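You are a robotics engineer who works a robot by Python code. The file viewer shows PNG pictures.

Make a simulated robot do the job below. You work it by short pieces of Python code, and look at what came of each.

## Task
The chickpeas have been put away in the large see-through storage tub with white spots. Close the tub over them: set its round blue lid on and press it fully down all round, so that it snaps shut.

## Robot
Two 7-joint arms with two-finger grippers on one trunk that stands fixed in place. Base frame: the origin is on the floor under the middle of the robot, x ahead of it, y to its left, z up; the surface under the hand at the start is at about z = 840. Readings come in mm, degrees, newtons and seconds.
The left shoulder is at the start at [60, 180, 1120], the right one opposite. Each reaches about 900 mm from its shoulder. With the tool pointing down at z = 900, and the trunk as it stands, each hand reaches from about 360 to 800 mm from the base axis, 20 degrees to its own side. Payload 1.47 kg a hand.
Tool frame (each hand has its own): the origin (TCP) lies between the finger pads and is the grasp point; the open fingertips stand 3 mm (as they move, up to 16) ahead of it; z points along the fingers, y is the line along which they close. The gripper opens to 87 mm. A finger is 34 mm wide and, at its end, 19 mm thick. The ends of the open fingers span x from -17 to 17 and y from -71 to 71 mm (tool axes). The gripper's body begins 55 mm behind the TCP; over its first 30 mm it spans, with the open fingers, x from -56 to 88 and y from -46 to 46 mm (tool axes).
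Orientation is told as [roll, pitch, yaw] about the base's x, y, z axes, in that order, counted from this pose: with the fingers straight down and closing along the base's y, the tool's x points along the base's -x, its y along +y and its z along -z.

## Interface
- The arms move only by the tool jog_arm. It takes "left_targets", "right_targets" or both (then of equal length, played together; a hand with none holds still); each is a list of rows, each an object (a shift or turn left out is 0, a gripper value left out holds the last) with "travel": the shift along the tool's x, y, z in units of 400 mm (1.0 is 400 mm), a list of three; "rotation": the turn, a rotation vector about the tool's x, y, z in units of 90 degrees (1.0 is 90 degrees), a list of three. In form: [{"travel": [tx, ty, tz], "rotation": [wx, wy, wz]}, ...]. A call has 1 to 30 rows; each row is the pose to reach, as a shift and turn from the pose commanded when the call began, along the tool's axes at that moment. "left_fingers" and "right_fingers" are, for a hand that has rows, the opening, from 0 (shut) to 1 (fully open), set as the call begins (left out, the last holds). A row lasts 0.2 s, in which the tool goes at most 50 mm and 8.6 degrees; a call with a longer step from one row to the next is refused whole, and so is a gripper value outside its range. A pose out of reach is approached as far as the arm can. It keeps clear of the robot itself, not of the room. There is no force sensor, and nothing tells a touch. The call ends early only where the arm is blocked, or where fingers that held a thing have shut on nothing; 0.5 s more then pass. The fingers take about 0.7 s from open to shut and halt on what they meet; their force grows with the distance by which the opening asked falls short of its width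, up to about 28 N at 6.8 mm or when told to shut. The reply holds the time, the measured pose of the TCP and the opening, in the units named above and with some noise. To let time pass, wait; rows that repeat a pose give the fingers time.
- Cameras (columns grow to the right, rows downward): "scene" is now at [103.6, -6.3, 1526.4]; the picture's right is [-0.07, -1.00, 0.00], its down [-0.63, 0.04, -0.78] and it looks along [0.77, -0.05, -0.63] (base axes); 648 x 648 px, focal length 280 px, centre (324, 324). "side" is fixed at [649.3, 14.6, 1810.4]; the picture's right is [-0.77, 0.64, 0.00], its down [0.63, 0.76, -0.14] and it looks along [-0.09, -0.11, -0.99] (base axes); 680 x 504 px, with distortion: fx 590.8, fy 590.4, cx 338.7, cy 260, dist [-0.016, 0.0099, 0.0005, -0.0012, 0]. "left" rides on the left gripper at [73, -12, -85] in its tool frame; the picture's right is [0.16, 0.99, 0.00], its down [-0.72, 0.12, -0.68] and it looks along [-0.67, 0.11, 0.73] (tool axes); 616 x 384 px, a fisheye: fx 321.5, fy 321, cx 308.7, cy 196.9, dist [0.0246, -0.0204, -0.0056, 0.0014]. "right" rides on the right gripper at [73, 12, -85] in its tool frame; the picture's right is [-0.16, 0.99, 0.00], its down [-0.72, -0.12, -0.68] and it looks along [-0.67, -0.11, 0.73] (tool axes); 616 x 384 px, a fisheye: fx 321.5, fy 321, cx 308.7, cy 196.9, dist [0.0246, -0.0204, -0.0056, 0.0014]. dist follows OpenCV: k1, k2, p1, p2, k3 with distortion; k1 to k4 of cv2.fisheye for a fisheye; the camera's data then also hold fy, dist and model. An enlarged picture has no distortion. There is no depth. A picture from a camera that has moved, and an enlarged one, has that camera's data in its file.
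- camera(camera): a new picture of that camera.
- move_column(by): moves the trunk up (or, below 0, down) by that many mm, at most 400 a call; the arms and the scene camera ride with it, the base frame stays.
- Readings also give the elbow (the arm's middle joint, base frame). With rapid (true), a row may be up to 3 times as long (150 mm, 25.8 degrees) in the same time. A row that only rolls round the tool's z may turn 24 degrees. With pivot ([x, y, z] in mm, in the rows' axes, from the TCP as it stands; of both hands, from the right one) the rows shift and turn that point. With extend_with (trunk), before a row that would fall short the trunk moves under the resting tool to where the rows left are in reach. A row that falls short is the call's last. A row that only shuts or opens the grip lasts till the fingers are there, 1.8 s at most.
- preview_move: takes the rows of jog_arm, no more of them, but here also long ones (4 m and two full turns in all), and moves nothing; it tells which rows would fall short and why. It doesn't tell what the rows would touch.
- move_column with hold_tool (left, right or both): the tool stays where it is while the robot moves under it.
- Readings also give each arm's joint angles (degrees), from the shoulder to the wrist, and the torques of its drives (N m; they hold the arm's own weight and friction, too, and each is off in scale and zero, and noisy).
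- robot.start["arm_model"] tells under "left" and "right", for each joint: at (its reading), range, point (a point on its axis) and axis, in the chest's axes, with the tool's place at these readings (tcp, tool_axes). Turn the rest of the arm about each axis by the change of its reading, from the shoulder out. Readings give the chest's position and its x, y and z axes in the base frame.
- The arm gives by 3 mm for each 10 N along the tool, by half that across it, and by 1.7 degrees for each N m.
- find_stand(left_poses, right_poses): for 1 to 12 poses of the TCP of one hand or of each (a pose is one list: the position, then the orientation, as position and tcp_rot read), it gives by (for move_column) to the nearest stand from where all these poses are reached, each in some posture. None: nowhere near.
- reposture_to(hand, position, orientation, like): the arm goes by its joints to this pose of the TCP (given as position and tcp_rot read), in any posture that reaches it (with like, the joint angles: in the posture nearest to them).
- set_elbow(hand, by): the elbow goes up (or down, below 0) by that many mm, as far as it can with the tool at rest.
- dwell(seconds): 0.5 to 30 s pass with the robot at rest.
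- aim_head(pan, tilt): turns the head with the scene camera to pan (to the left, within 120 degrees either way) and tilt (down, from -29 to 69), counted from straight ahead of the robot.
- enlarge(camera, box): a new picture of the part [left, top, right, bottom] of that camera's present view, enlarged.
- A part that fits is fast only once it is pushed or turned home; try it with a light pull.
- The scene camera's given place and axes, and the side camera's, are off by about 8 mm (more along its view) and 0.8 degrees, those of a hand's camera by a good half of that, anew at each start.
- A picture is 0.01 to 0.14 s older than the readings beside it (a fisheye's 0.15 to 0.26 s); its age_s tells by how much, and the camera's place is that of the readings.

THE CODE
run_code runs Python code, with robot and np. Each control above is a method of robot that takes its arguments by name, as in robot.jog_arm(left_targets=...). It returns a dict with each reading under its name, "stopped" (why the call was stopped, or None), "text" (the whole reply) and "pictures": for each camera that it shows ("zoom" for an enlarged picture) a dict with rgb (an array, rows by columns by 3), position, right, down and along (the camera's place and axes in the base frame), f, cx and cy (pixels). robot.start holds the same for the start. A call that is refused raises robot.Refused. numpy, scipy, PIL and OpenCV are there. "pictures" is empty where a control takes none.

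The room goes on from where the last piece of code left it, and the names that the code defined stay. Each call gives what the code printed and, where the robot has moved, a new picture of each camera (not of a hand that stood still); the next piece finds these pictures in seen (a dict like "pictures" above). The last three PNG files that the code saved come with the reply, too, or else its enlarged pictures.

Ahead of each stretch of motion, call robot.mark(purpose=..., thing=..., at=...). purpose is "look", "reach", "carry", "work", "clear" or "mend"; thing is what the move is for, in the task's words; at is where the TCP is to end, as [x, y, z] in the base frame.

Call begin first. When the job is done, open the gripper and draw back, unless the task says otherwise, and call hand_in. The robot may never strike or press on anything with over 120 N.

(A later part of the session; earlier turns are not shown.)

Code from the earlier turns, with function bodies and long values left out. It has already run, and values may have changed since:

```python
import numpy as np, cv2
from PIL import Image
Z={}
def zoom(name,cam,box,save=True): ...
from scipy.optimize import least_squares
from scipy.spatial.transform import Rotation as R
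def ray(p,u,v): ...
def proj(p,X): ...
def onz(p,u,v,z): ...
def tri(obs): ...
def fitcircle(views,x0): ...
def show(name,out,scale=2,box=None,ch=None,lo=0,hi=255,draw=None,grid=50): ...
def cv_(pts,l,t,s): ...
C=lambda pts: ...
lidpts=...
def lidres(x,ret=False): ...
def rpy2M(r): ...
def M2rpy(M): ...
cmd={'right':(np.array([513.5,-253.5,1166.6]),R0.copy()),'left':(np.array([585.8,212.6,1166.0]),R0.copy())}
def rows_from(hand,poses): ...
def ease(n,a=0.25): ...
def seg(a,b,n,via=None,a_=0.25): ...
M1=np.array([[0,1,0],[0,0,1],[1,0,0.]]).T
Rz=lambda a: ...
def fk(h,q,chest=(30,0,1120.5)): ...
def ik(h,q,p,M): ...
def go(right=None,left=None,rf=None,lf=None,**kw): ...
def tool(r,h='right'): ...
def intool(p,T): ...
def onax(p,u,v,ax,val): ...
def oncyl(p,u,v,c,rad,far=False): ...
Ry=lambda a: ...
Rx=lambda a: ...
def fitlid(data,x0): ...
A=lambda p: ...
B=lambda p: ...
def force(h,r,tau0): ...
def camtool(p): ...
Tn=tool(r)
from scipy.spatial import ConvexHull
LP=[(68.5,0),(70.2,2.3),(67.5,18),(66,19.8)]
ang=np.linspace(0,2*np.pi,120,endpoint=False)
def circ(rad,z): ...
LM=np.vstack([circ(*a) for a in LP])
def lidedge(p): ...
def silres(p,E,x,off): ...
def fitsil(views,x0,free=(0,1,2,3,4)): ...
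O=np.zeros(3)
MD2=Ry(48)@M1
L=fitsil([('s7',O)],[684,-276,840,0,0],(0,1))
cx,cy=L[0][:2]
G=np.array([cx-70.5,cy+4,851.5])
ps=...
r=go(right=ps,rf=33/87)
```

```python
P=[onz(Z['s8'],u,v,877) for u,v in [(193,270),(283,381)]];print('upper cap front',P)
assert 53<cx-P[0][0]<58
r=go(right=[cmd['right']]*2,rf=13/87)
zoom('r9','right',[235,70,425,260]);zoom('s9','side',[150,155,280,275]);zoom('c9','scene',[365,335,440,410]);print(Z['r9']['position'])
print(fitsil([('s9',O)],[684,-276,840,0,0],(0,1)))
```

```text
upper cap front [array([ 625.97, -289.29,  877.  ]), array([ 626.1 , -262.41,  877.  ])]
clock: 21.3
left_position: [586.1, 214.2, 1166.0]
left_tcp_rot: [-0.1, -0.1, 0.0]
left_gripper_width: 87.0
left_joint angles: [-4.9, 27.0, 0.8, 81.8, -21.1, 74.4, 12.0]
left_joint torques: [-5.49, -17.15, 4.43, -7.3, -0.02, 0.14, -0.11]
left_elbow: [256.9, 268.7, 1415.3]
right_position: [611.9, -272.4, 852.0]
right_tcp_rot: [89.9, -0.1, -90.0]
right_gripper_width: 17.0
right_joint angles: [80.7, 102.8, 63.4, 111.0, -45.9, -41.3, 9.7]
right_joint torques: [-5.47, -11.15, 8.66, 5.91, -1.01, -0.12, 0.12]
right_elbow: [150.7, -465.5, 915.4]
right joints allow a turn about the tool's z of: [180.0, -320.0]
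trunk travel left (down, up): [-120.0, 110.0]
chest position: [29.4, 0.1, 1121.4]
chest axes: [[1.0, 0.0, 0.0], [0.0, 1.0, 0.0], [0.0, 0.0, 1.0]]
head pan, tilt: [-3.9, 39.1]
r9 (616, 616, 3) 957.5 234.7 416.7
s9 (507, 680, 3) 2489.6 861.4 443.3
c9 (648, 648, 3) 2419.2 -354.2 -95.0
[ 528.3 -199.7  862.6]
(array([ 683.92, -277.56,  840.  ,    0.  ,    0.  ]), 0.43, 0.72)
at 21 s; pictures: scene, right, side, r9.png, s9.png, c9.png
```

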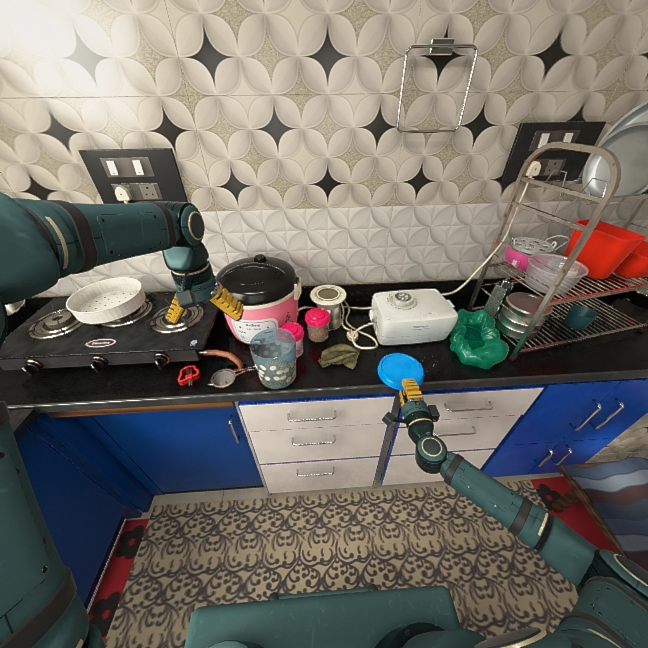

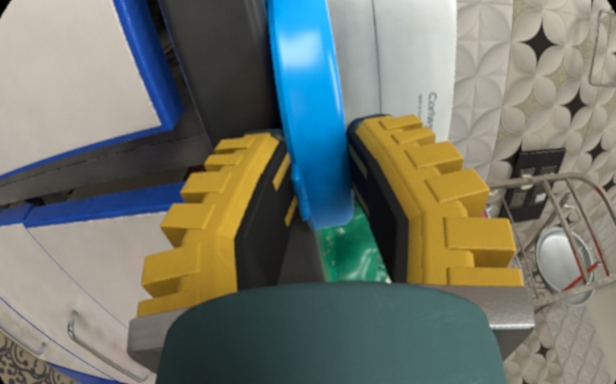

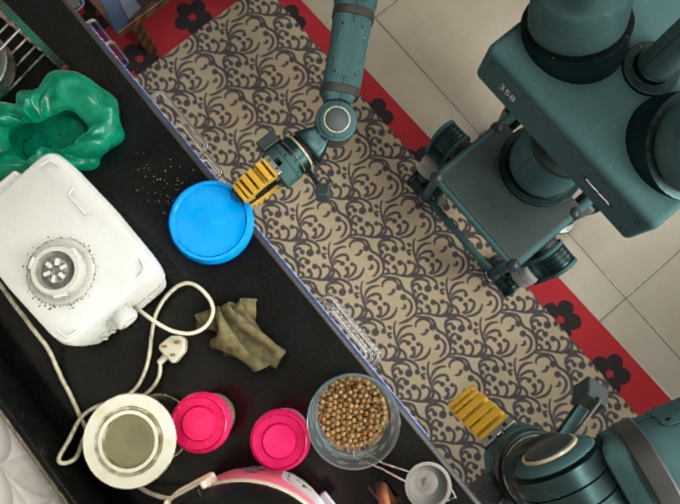

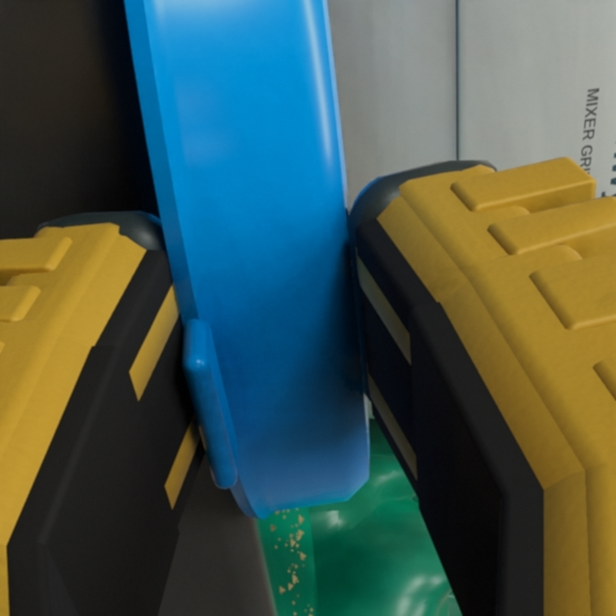

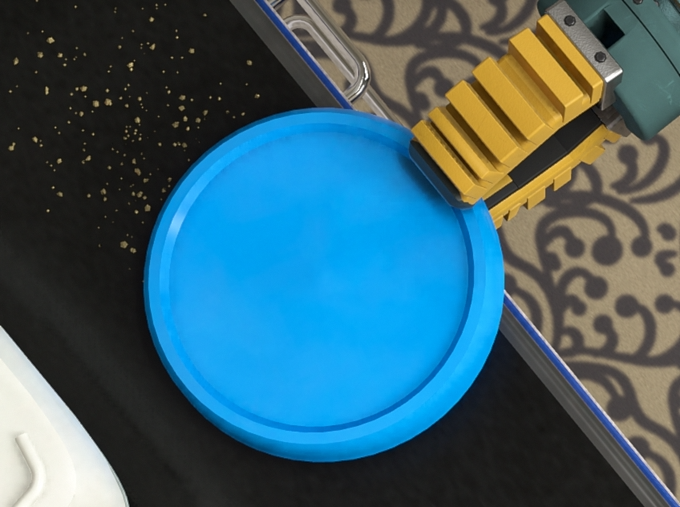

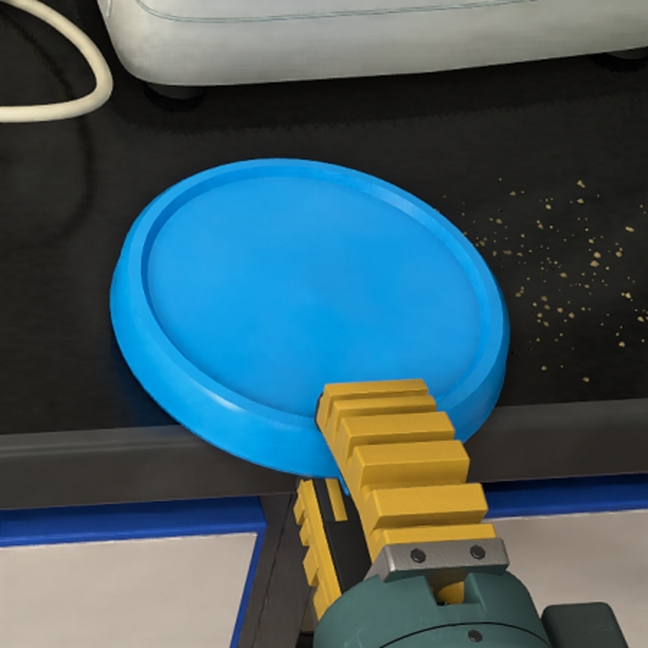

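```python
robot.mark(purpose='carry',thing='round blue lid',at=[632,85,1000])
p0=cmd['right'][0]
r=go(right=seg(cmd['right'],(p0+[6,4,36],M1),6,via=[p0+[0,0,26]],a_=0.4))
zoom('r10','right',[235,70,425,260],save=False);zoom('s10','side',[143,155,273,275],save=False);zoom('c10','scene',[365,328,440,403])
Image.fromarray(np.hstack([Z['r9']['rgb'],Z['r10']['rgb']])).save('a.png')
```

```text
clock: 23.0
left_position: [585.7, 212.6, 1166.3]
left_tcp_rot: [-0.1, -0.1, 0.0]
left_gripper_width: 87.0
left_joint angles: [-4.9, 27.0, 0.8, 81.8, -21.1, 74.4, 12.0]
left_joint torques: [-5.6, -17.05, 4.31, -7.44, -0.03, 0.13, -0.1]
left_elbow: [256.9, 268.7, 1415.3]
right_position: [619.2, -270.6, 887.9]
right_tcp_rot: [89.8, -0.1, -90.0]
right_gripper_width: 17.0
right_joint angles: [78.3, 98.5, 65.3, 114.3, -38.7, -44.2, 6.8]
right_joint torques: [-5.19, -11.89, 8.96, 5.42, -1.2, -0.14, 0.12]
right_elbow: [166.0, -478.3, 938.1]
right joints allow a turn about the tool's z of: [190.0, -330.0]
trunk travel left (down, up): [-120.0, 110.0]
chest position: [29.5, 0.1, 1121.4]
chest axes: [[1.0, 0.0, -0.0001], [0.0, 1.0, 0.0], [0.0001, 0.0, 1.0]]
head pan, tilt: [-3.9, 39.1]
r10 (616, 616, 3) 957.5 234.7 416.7
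s10 (507, 680, 3) 2487.9 890.7 443.3
c10 (648, 648, 3) 2419.2 -354.2 -34.6
at 23 s; pictures: scene, right, side, c10.png, a.png
```

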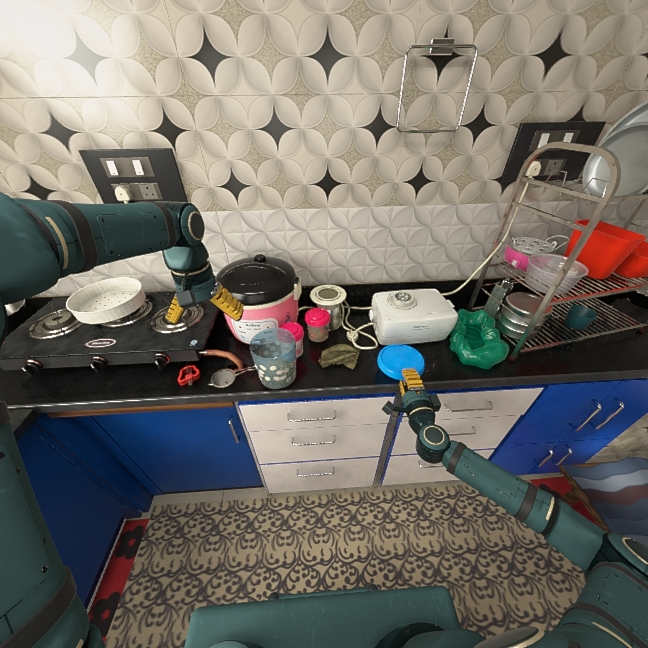

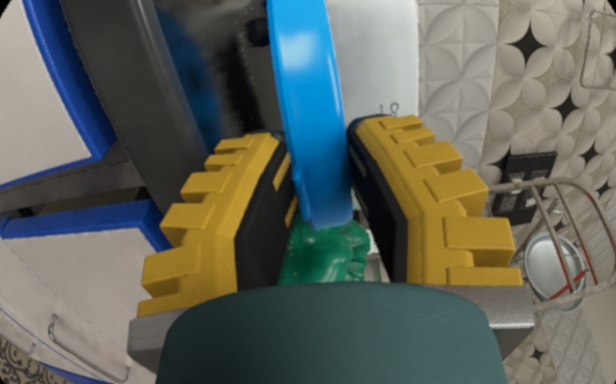

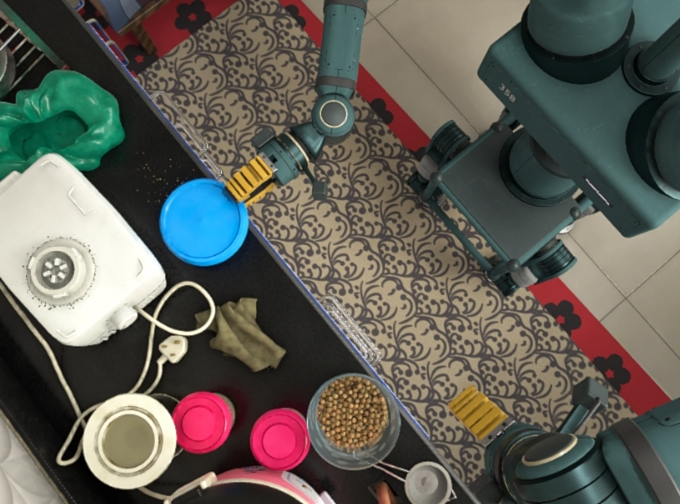

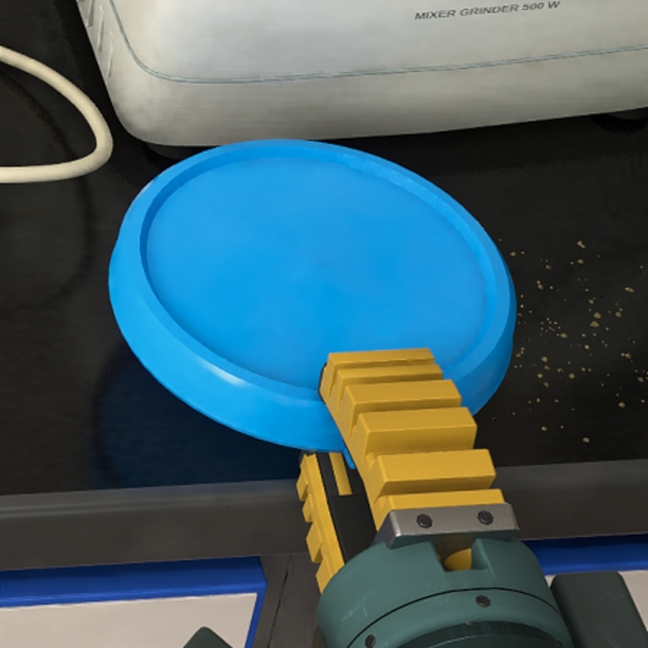

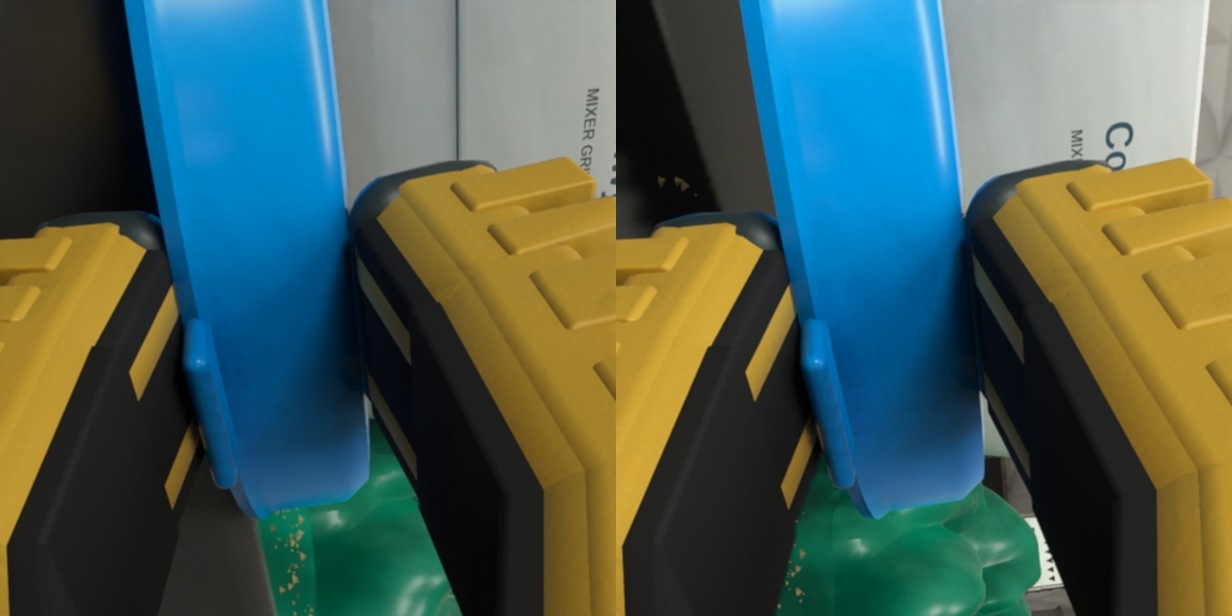

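```python
zoom('tub_s','side',[295,368,415,476],save=False);zoom('tub_c','scene',[238,322,310,394],save=False);zoom('tub_l','left',[130,40,275,200],save=False)
print('cooker front',onz(robot.start['pictures']['side'],300,477,950),'mixer',onz(robot.start['pictures']['side'],165,280,900))
YAW=20
MT=Rz(YAW)@M1;u_=Rz(YAW)[:,0]
Tt=np.array([699,110,1024.])-71.3*u_
p0=cmd['right'][0]
ps=seg(cmd['right'],(Tt,MT),24,via=[[628,-255,1010],[632,-130,1036]],a_=0.3)
print(robot.preview_move(right_targets=rows_from('right',ps))['text'])
print(np.array([p for p,M in ps])[::2])
r=go(right=ps)
zoom('r11','right',[100,0,425,300]);zoom('s11','side',[285,362,430,492]);zoom('c11','scene',[234,305,320,391])
```

```text
tub_s (507, 680, 3) 2760.1 263.2 -505.0
tub_c (648, 648, 3) 2520.0 774.0 18.0
tub_l (616, 616, 3) 1013.1 705.0 605.0
cooker front [806.91 121.17 950.  ] mixer [ 793.38 -233.98  900.  ]
every row is in reach
[[ 618.71 -269.12  889.01]
 [ 619.62 -267.25  900.77]
 [ 621.33 -261.35  922.44]
 [ 623.65 -247.17  950.53]
 [ 626.04 -221.85  977.67]
 [ 628.   -187.68  998.21]
 [ 629.55 -144.85 1012.74]
 [ 630.71  -93.57 1021.85]
 [ 631.5   -34.05 1026.13]
 [ 631.87   21.71 1026.44]
 [ 631.98   61.93 1025.18]
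 [ 632.     82.95 1024.15]]
clock: 28.1
left_position: [585.6, 212.6, 1166.4]
left_tcp_rot: [-0.1, -0.1, 0.0]
left_gripper_width: 87.0
left_joint angles: [-5.0, 26.9, 0.8, 81.8, -21.1, 74.4, 12.0]
left_joint torques: [-5.41, -17.21, 4.32, -7.33, 0.0, 0.11, -0.11]
left_elbow: [256.9, 268.7, 1415.3]
right_position: [631.8, 87.6, 1024.7]
right_tcp_rot: [90.0, -0.2, -69.9]
right_gripper_width: 17.0
right_joint angles: [31.6, 96.3, 68.8, 113.0, -14.8, -64.9, -3.8]
right_joint torques: [-7.65, -14.37, 10.17, 3.45, -1.39, 0.09, 0.12]
right_elbow: [385.5, -310.6, 1018.6]
right joints allow a turn about the tool's z of: [200.0, -300.0]
trunk travel left (down, up): [-120.0, 110.0]
chest position: [29.4, 0.1, 1121.2]
chest axes: [[1.0, 0.0, 0.0], [0.0, 1.0, 0.0], [0.0, 0.0, 1.0]]
head pan, tilt: [-3.9, 39.1]
r11 (616, 616, 3) 463.2 414.7 413.8
s11 (507, 680, 3) 2292.1 266.1 -396.0
c11 (648, 648, 3) 2109.7 678.1 143.2
at 28 s; pictures: scene, right, side, r11.png, s11.png, c11.png
```

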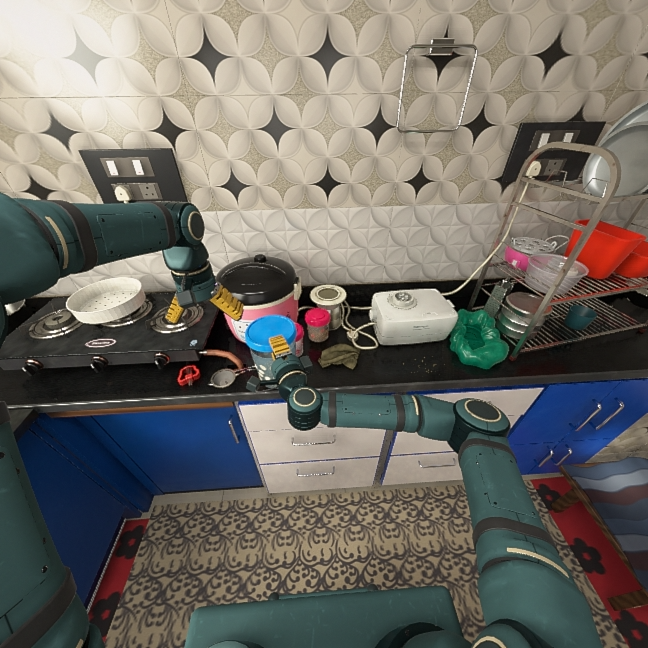

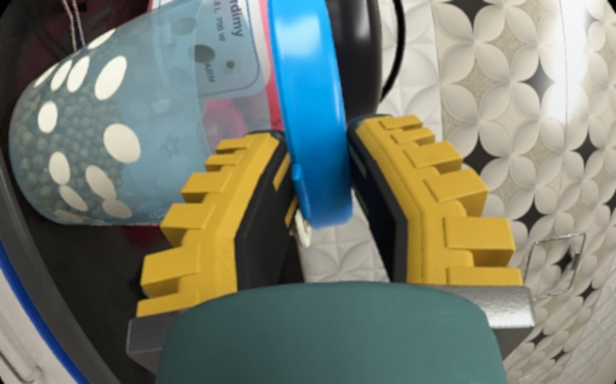

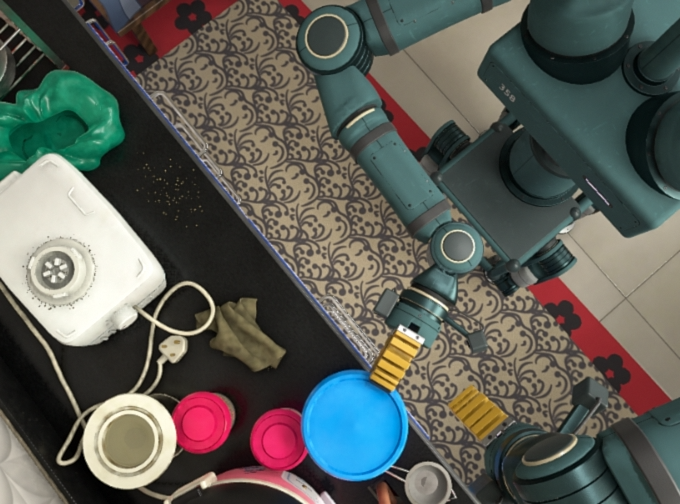

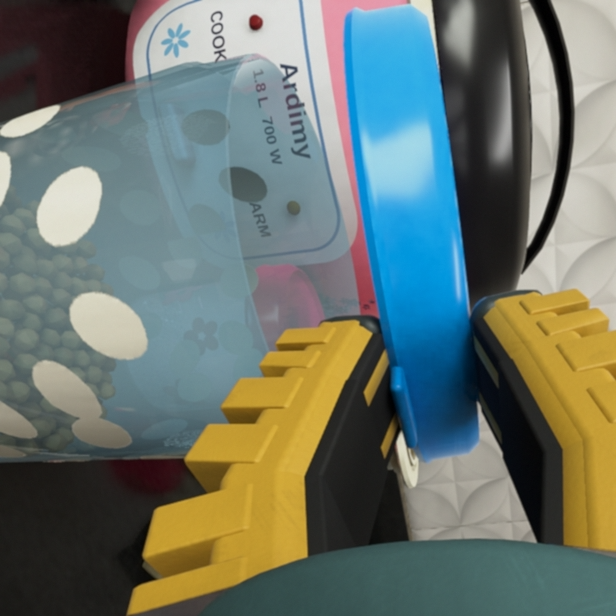

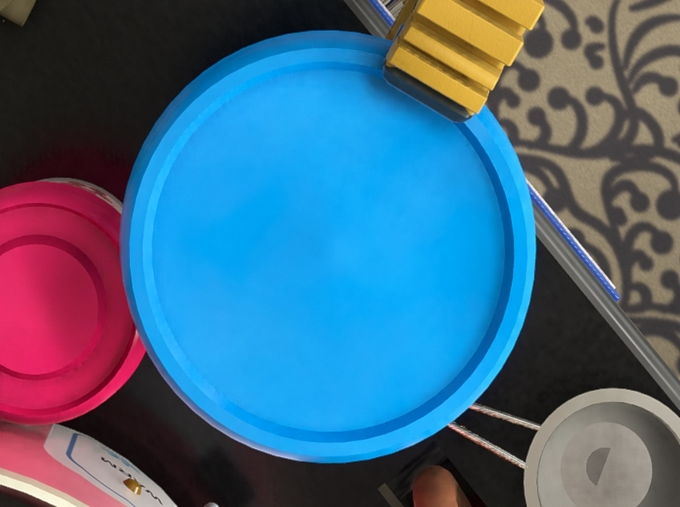

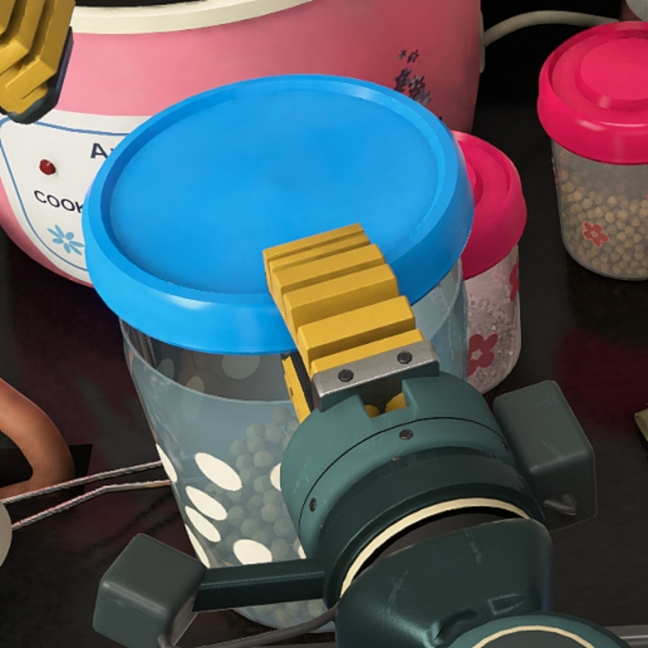

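```python
show('tub_s','a.png',2,[100,10,580,500],grid=50)
show('r11','b.png',3,[150,0,500,480],grid=50)
show('tub_c','c.png',2,[80,30,560,380],grid=50)
```

```text
at 28 s; pictures: a.png, b.png, c.png
```

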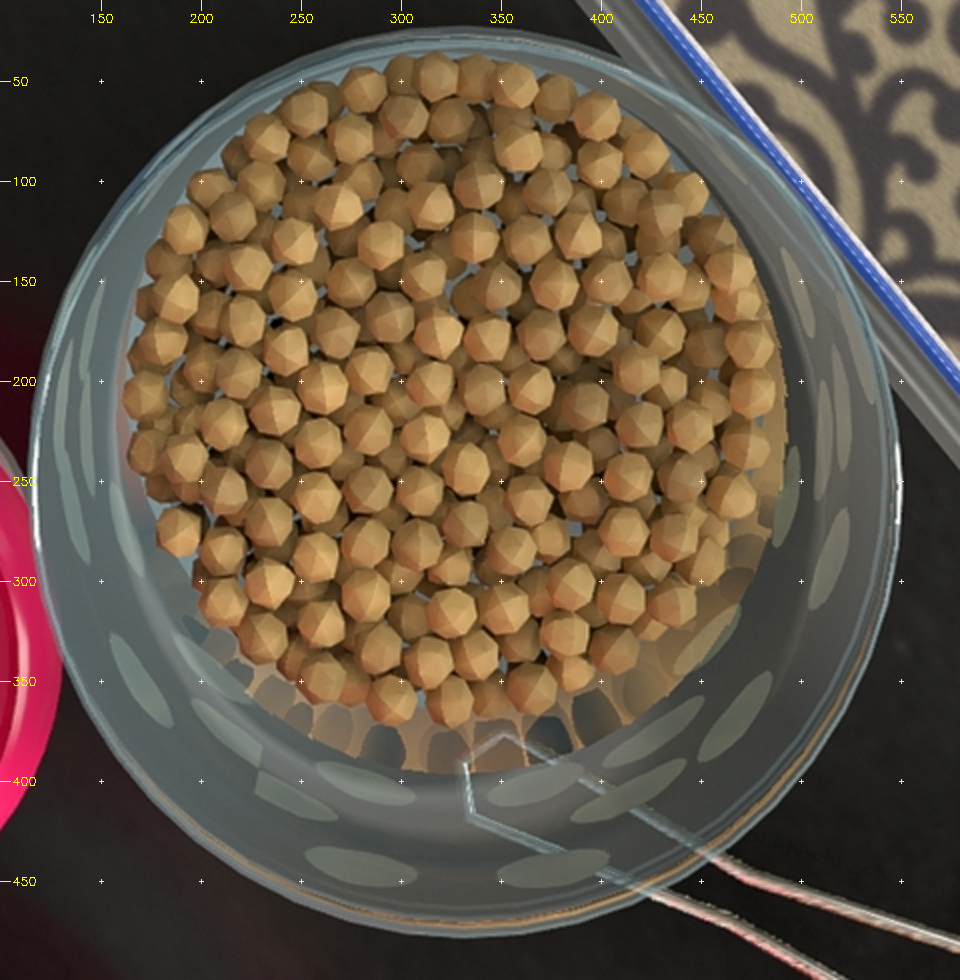

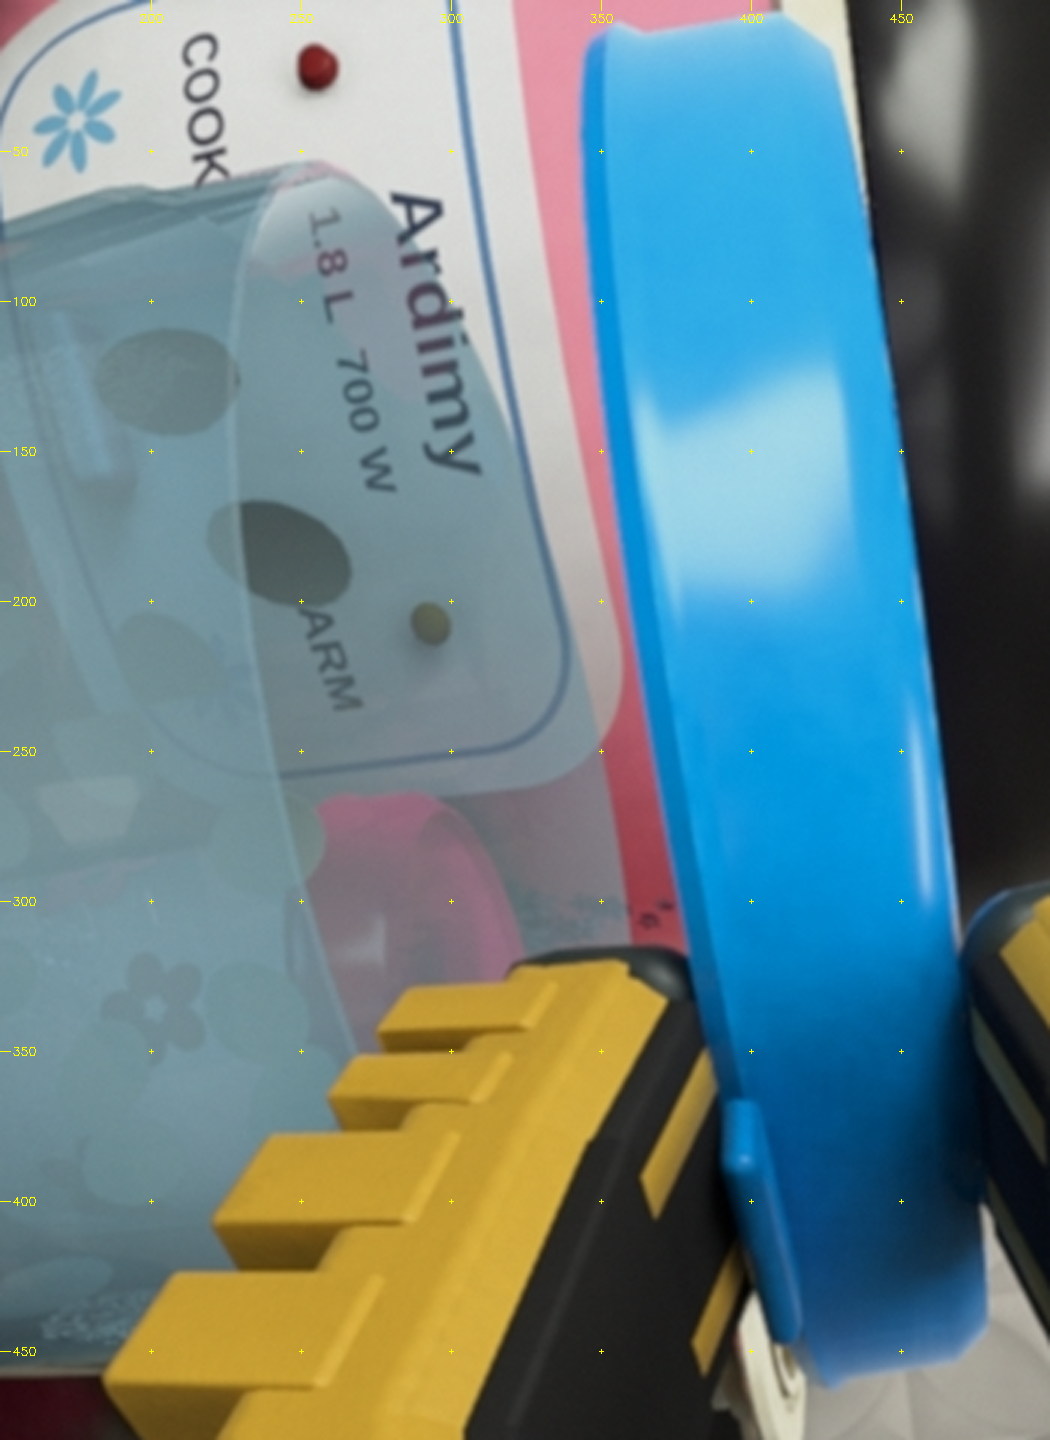

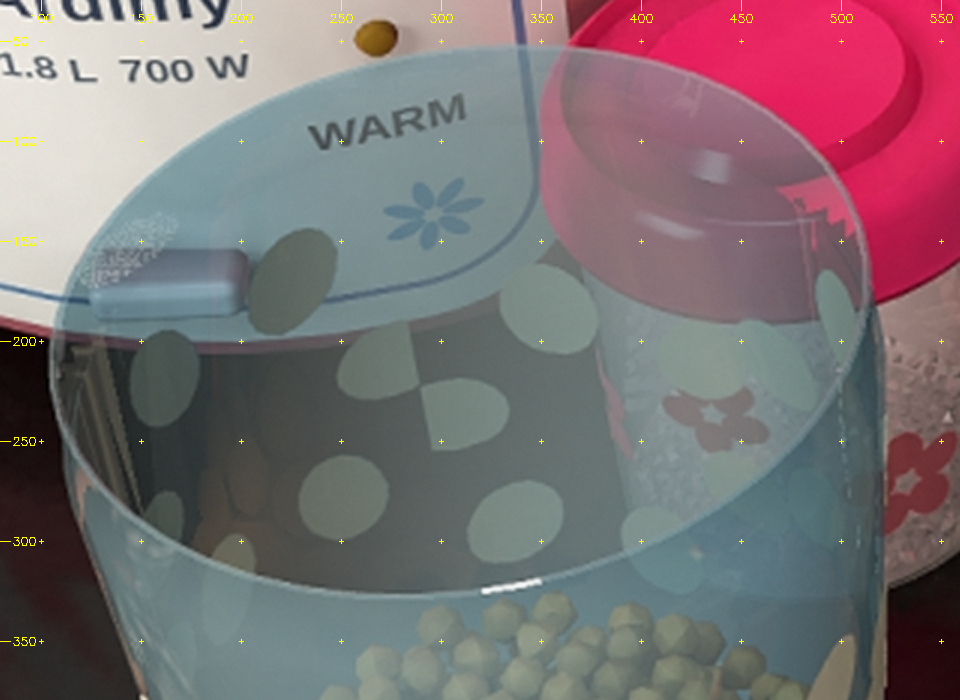

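```python
from scipy.ndimage import map_coordinates,gaussian_filter
def adj(p,c):
    q=dict(p);Rm=R.from_rotvec(c[3:6],degrees=True).as_matrix();q['position']=p['position']+c[:3]
    for k in('right','down','along'):q[k]=Rm@p[k]
    return q
angf=np.linspace(0,2*np.pi,360,endpoint=False)
def cpts(x,rad,z): 
    return np.stack([rad*np.cos(angf),rad*np.sin(angf),np.full_like(angf,z)],1)@R.from_euler('xy',x[3:5],degrees=True).as_matrix().T+x[:3]
def cres(p,E,x,rad,z):
    eq=ConvexHull(proj(p,cpts(x,rad,z))).equations
    return (np.array(E)@eq[:,:2].T+eq[:,2]).max(1)*np.linalg.norm(x[:3]-p['position'])/p['f']
show('s11','a.png',2,[100,10,560,480],ch=2,lo=120,hi=255);show('c11','b.png',3,[70,60,490,380],ch=2,lo=100,hi=255)
rimE={'tub_s':cv_([(37,480),(898,490),(465,38),(465,933),(770,800),(160,795)],100,10,2),
'tub_c':cv_([(53,370),(868,270),(540,48),(390,596),(512,586),(141,520),(241,126),(741,489),(741,97)],80,30,2),
'r11':cv_([(232,400),(246,600),(300,900),(350,1050),(250,250),(315,167),(508,440),(598,770),(629,920),(399,232)],150,0,3)}
```

```text
at 28 s; pictures: a.png, b.png
```

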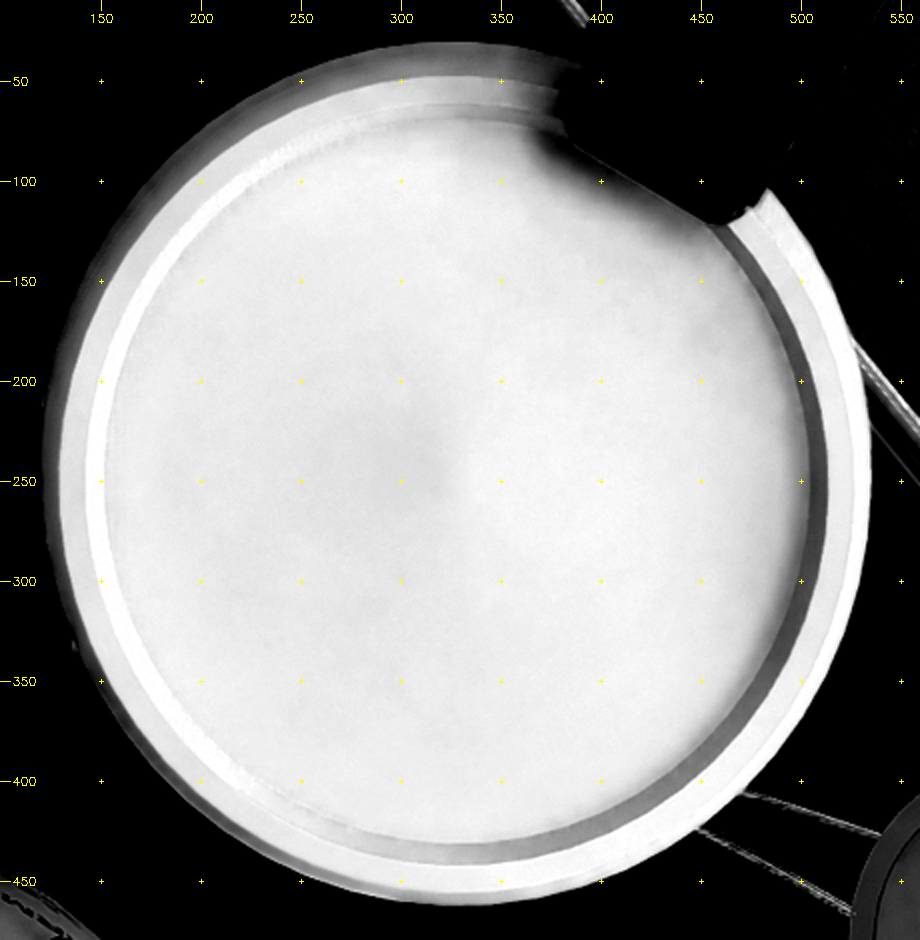

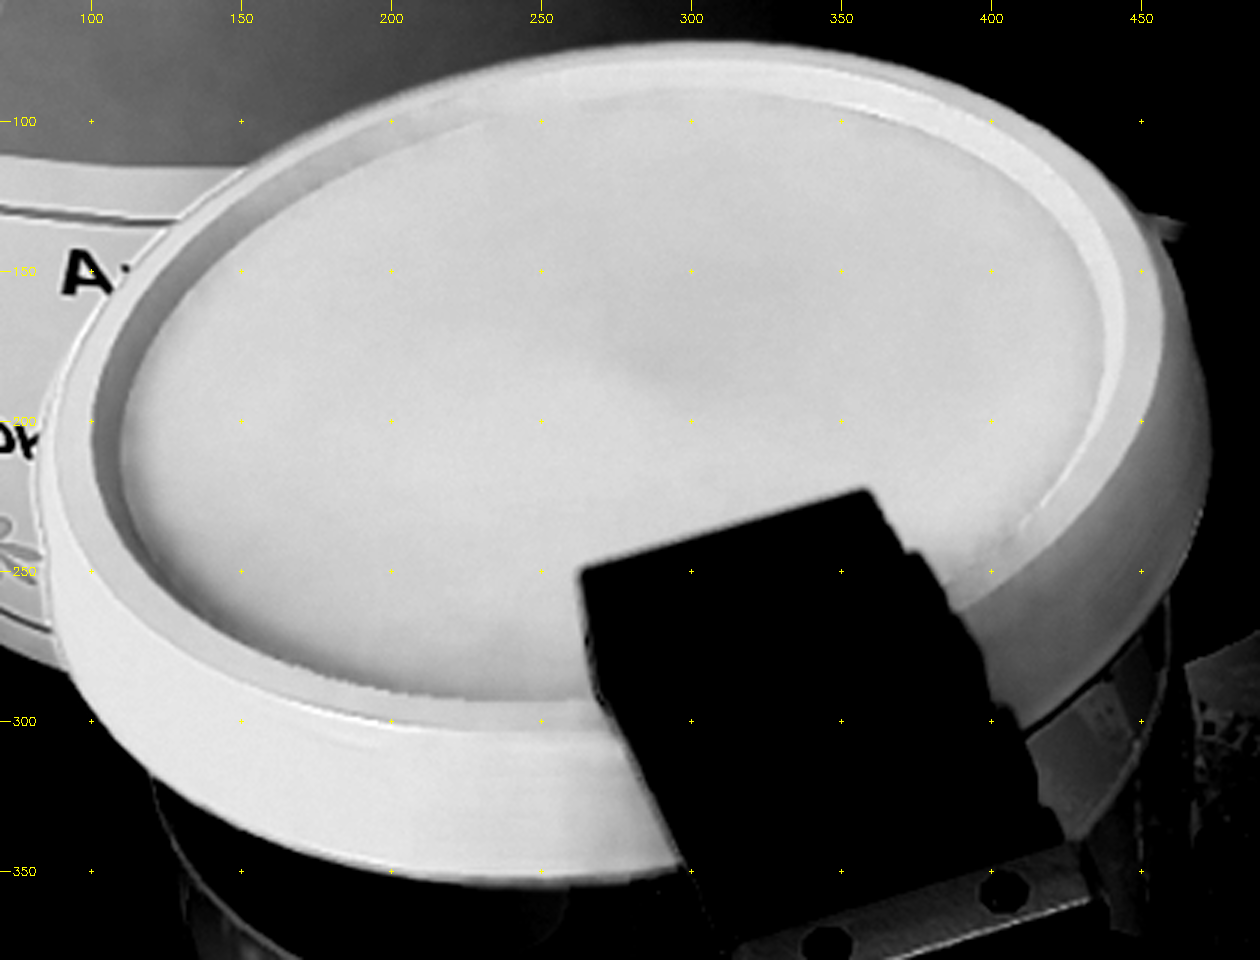

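```python
A=lambda p:cv_(p,100,10,2);B=lambda p:cv_(p,70,60,3);C=lambda p:cv_(p,150,0,3)
lidE={'s11':{'topout':A([(59,470),(450,75),(855,480),(460,892),(180,770),(172,187)]),'topin':A([(86,470),(450,103),(828,480),(460,865)]),'floor':A([(105,470),(450,118),(809,480),(460,843)]),'bulge':A([(43,470),(460,42),(871,480),(460,906)])},
'c11':{'topout':B([(720,41),(1164,310),(500,731),(392,94),(992,98),(992,591),(241,686)]),'topin':B([(92,430),(1125,320),(720,59),(500,701),(241,651)]),'floor':B([(122,450),(1104,330),(720,87)]),'bulge':B([(1212,440),(37,490)]),'bot':B([(520,887),(241,833),(392,875)])},
'r11':{'bot':C([(583,150),(595,330),(627,600),(677,900)]),'bulge':C([(604,150),(618,330),(653,600),(703,900),(612,23),(830,1386)]),'topout':C([(887,300),(922,600),(862,150)])}}
rimE['c11']=B([(160,815),(200,888),(280,950),(1160,690),(1120,775)])
camid={'tub_s':0,'s11':0,'side_lid':0,'tub_c':1,'c11':1,'scene_lid':1,'r11':2}
def unpack(x):
    lid=x[0:5];tub=np.r_[x[5:8],0,0];rt=x[8];cams=x[9:27].reshape(3,6)
    pr={'topout':(x[27],x[28]),'topin':(x[29],x[28]),'floor':(x[30],x[31]),'bulge':(x[32],2.2),'bot':(x[33],0)}
    return lid,tub,rt,cams,pr
def res(x):
    lid,tub,rt,cams,pr=unpack(x);out=[]
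    for n,E in rimE.items(): out+=list(cres(adj(Z[n],cams[camid[n]]),E,tub,rt,0)/0.25)
    for n,dd in lidE.items():
        for k,E in dd.items(): out+=list(cres(adj(Z[n],cams[camid[n]]),E,lid,*pr[k])/0.25)
    l0=np.r_[x[34:36],840.3,0,0]
    for k in('topout','topin','floor'):
        for n in('side_lid','scene_lid'): out+=list(cres(adj(Z[n],cams[camid[n]]),lidpts[k][n],l0,*pr[k])/0.4)
    out+=list((cams/[6,6,6,.6,.6,.6]).ravel())
    out+=list((lid[:3]-[699,110.5,1013.6])/1.0)+list((l0[:2]-[698,-279])/1.0)
    return np.array(out)
x0=np.r_[699,110,1013,0,0,699,108,980,63.5,np.zeros(18),66,20,61.8,58.8,17.7,70.2,68.5,698,-280]
s=least_squares(res,x0,loss='soft_l1');lid,tub,rt,cams,pr=unpack(s.x)
cov=np.linalg.inv(s.jac.T@s.jac)
print('lid',lid,'tub',tub,rt,'\n',cams,'\n',{k:np.round(v,1).tolist() for k,v in pr.items()},np.std(s.fun))
print('lid-tub',lid[:3]-tub[:3],[np.sqrt(cov[i,i]+cov[5+i,5+i]-2*cov[i,5+i]).round(2) for i in range(3)])
```

```text
lid [ 698.81  110.52 1013.83   -0.02    0.96] tub [699.12 110.81 985.04   0.     0.  ] 63.078012064552496 
 [[ 0.76 -1.17  4.02  0.36  0.03 -0.05]
 [ 4.5   2.83 -7.31  0.79 -0.23  0.12]
 [ 1.14 -3.35 -3.89 -0.03 -0.04 -0.08]] 
 {'topout': [65.8, 20.0], 'topin': [61.3, 20.0], 'floor': [58.5, 17.8], 'bulge': [70.5, 2.2], 'bot': [69.7, 0.0]} 1.4599637397294174
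lid-tub [-0.31 -0.29 28.79] [np.float64(0.32), np.float64(0.19), np.float64(0.32)]
at 28 s; pictures: none, as the robot has not moved
```

```python
Tc=Tt+(tub[:3]-lid[:3])*[1,1,0];Tc[2]=0   # TCP (command) for a centred lid
def TP(back,z): return Tc-back*u_+[0,0,z]
MP=Rz(YAW)@Ry(-2)@M1
robot.mark(purpose='carry',thing='round blue lid',at=TP(10,993).tolist())
ps=seg(cmd['right'],(TP(10.3,993.2),MP),10,via=[TP(15,1025),TP(11.5,1010)],a_=0.4)
print(np.array([[(Tc-p)@u_,p[2]] for p,M in ps]).T)
r=go(right=ps)
zoom('r12','right',[170,0,425,260]);zoom('s12','side',[285,355,430,485]);zoom('c12','scene',[234,312,320,398])
```

```text
[[   1.28    3.68    6.83    9.72   11.27   11.51   11.08   10.64   10.38   10.3 ]
 [1024.04 1023.92 1022.97 1020.19 1015.27 1008.87 1002.37  997.35  994.25  993.2 ]]
clock: 30.3
left_position: [585.6, 212.6, 1166.4]
left_tcp_rot: [-0.1, -0.1, 0.0]
left_gripper_width: 87.0
left_joint angles: [-4.9, 27.0, 0.8, 81.8, -21.1, 74.4, 12.0]
left_joint torques: [-5.49, -17.21, 4.34, -7.41, 0.0, 0.14, -0.11]
left_elbow: [256.9, 268.7, 1415.3]
right_position: [622.4, 82.8, 993.3]
right_tcp_rot: [91.6, -0.2, -69.9]
right_gripper_width: 17.0
right_joint angles: [34.2, 99.9, 65.8, 112.9, -22.2, -64.1, -1.7]
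right_joint torques: [-7.74, -12.94, 10.06, 3.53, -1.4, 0.21, 0.15]
right_elbow: [372.6, -314.1, 990.7]
right joints allow a turn about the tool's z of: [190.0, -300.0]
trunk travel left (down, up): [-120.0, 110.0]
chest position: [29.4, 0.1, 1121.5]
chest axes: [[1.0, 0.0, 0.0], [0.0, 1.0, 0.0], [0.0, 0.0, 1.0]]
head pan, tilt: [-3.9, 39.1]
r12 (616, 616, 3) 637.8 338.6 480.8
s12 (507, 680, 3) 2293.6 266.1 -369.3
c12 (648, 648, 3) 2109.7 678.1 90.4
at 30 s; pictures: scene, right, side, r12.png, s12.png, c12.png
```

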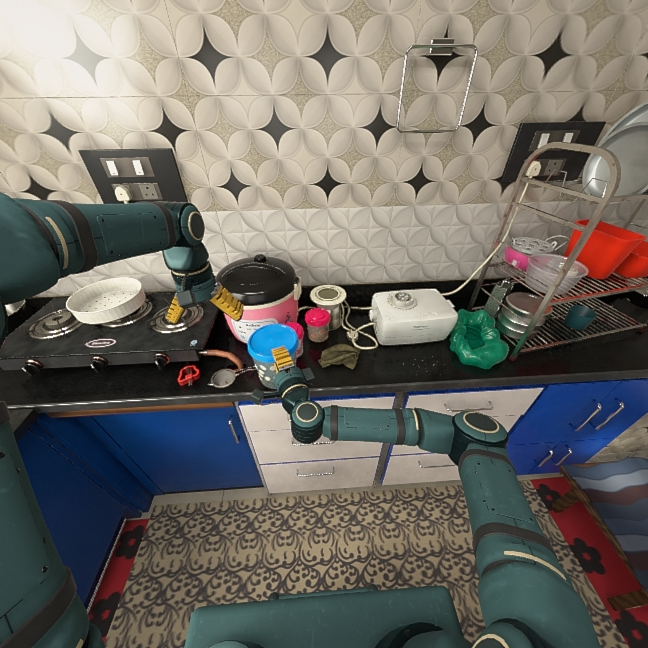

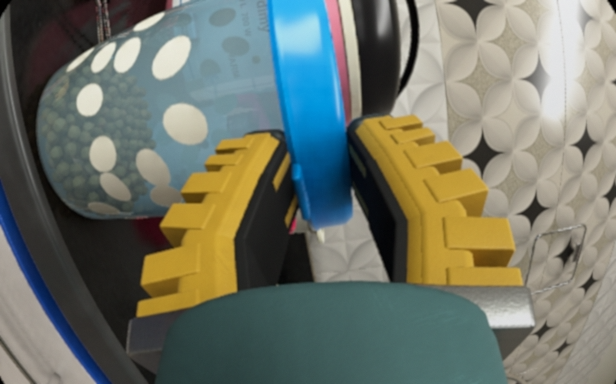

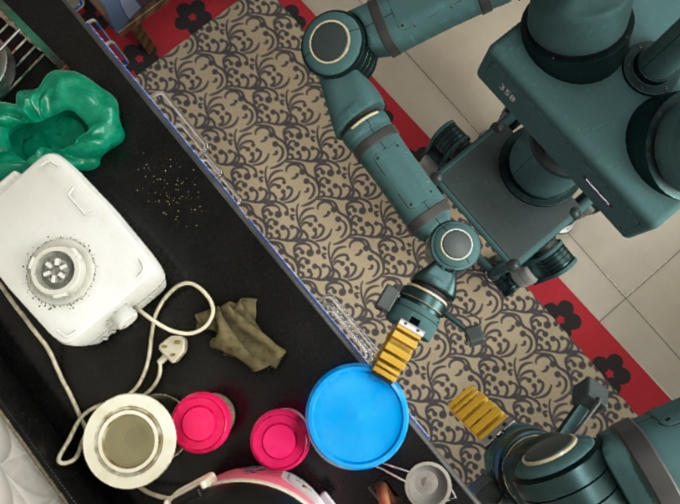

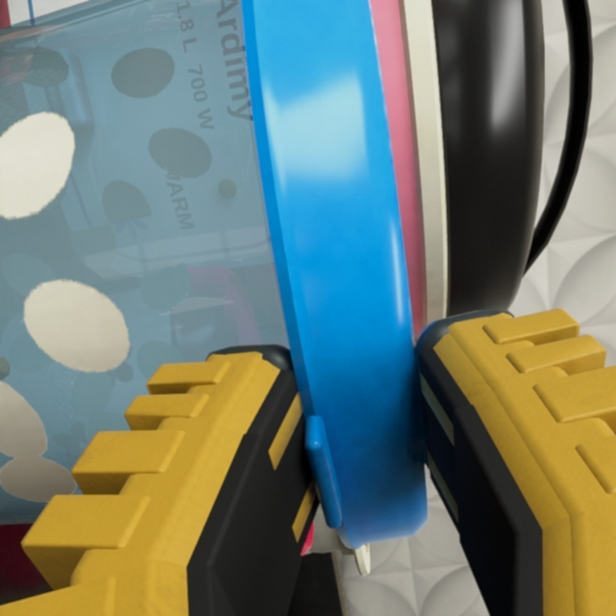

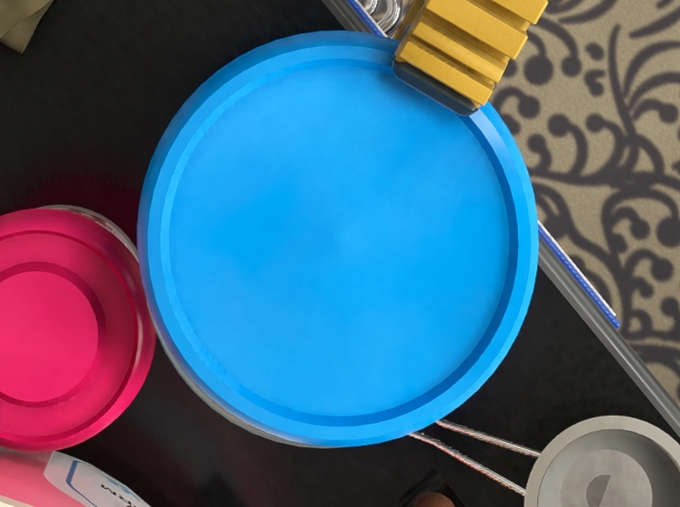

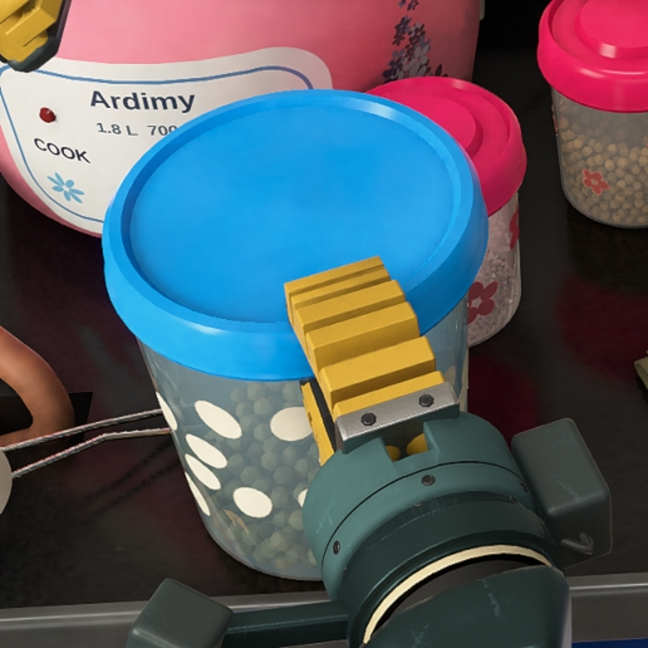

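```python
CAMS={'s':cams[0].copy(),'c':cams[1].copy(),'r':cams[2].copy()};PR=dict(pr);TUB=tub.copy()
def edges(n,x,k,w):
    p=adj(Z[n],CAMS[n[0]]);X=cpts(x,*PR[k])[::3];uv=proj(p,X)
    Rm=R.from_euler('xy',x[3:5],degrees=True).as_matrix();rad=np.stack([np.cos(angf),np.sin(angf),0*angf],1)[::3]@Rm.T
    v=p['position']-X;v/=np.linalg.norm(v,axis=1)[:,None];facing=(v*rad).sum(1)
    ok=np.ones(len(X),bool)
    if k=='bulge': ok=facing>(-0.1 if n[0]=='s' else 0.0)
    if k=='bulge' and n[0]=='c': ok&=facing<0.3
    if k=='bot': ok=facing>0.35
    if k=='floor': ok=facing<0.3
    t=np.roll(uv,-1,0)-np.roll(uv,1,0);t/=np.linalg.norm(t,axis=1)[:,None];nn=np.stack([t[:,1],-t[:,0]],1)
    if 'sm' not in Z[n]: Z[n]['sm']=gaussian_filter(Z[n]['rgb'].astype(float),(0.8,0.8,0))
    im=Z[n]['sm'];ss=np.arange(-w,w+.01,0.25);S=uv[:,None]+nn[:,None]*ss[None,:,None]
    val=np.stack([map_coordinates(im[...,c],[S[...,1],S[...,0]],order=1,mode='nearest') for c in range(3)],-1)
    g=np.linalg.norm(val[:,4:]-val[:,:-4],axis=2);i=g.argmax(1)
    blue=((val[...,2]-val[...,0])>80).any(1)
    ok&=blue&(g.max(1)>2.0)&(i>0)&(i<g.shape[1]-1)&(uv[:,0]>3)&(uv[:,1]>3)&(uv[:,0]<im.shape[1]-3)&(uv[:,1]<im.shape[0]-3)
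    return (uv+nn*ss[i+2][:,None])[ok]
KS={'s':('topout','topin','floor','bulge'),'c':('topout','topin','floor','bulge','bot')}
def autolid(names,x0,out='a.png',coarse=True):
    x=np.array(x0,float)
    if coarse:
        Es=[lidedge(Z[n]) for n in names]
        for fs in (4,1): x=least_squares(lambda y:np.concatenate([silres(adj(Z[n],CAMS[n[0]]),E,y,O) for n,E in zip(names,Es)]),x,loss='cauchy',f_scale=fs).x
    for w in (6,4,3,2.5):
        E={(n,k):edges(n,x,k,w) for n in names for k in KS[n[0]]}
        s=least_squares(lambda y:np.concatenate([cres(adj(Z[n],CAMS[n[0]]),e,y,*PR[k]) for (n,k),e in E.items() if len(e)]),x,loss='cauchy',f_scale=0.3);x=s.x
    d=x[:3]-TUB[:3];nz=R.from_euler('xy',x[3:5],degrees=True).as_matrix()[:,2];v_=np.cross([0,0,1],u_)
    print('lid',x,'| rel along %.1f side %.1f z %.1f | far-up %.1f left-up %.1f | med %.2f'%(d@u_,d@v_,d[2],-np.degrees(np.arcsin(nz@u_)),-np.degrees(np.arcsin(nz@v_)),np.median(abs(s.fun))))
    ims=[]
    for n in names:
        im=Z[n]['rgb'].copy();p=adj(Z[n],CAMS[n[0]])
        for k in('topout','topin','bulge'):
            for u,v in proj(p,cpts(x,*PR[k])[::6]): cv2.circle(im,(int(round(u)),int(round(v))),1,(255,0,0),-1)
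        for u,v in proj(p,cpts(TUB,rt,0)[::6]): cv2.circle(im,(int(round(u)),int(round(v))),1,(255,255,0),-1)
        ims.append(np.pad(im,((0,648-im.shape[0]),(0,0),(0,0))))
    Image.fromarray(np.hstack(ims)).save(out);return x
autolid(['s11','c11'],lid)
L12=autolid(['s12','c12'],[689,107,985,0,0])
zoom('r12a','right',[235,70,425,260],save=False)
Image.fromarray(np.hstack([Z['r10']['rgb'],Z['r12a']['rgb']])).save('b.png')
zoom('r12b','right',[200,0,360,60])
```

```text
lid [ 698.85  110.48 1013.66   -0.24    1.22] | rel along -0.4 side -0.2 z 28.6 | far-up -1.2 left-up 0.2 | med 0.10
lid [690.37 107.14 985.75   0.38  -0.33] | rel along -9.5 side -0.5 z 0.7 | far-up 0.4 left-up 0.2 | med 0.10
r12a (616, 616, 3) 957.5 234.7 416.7
r12b (616, 616, 3) 1050.1 423.0 929.9
at 30 s; pictures: a.png, b.png, r12b.png
```

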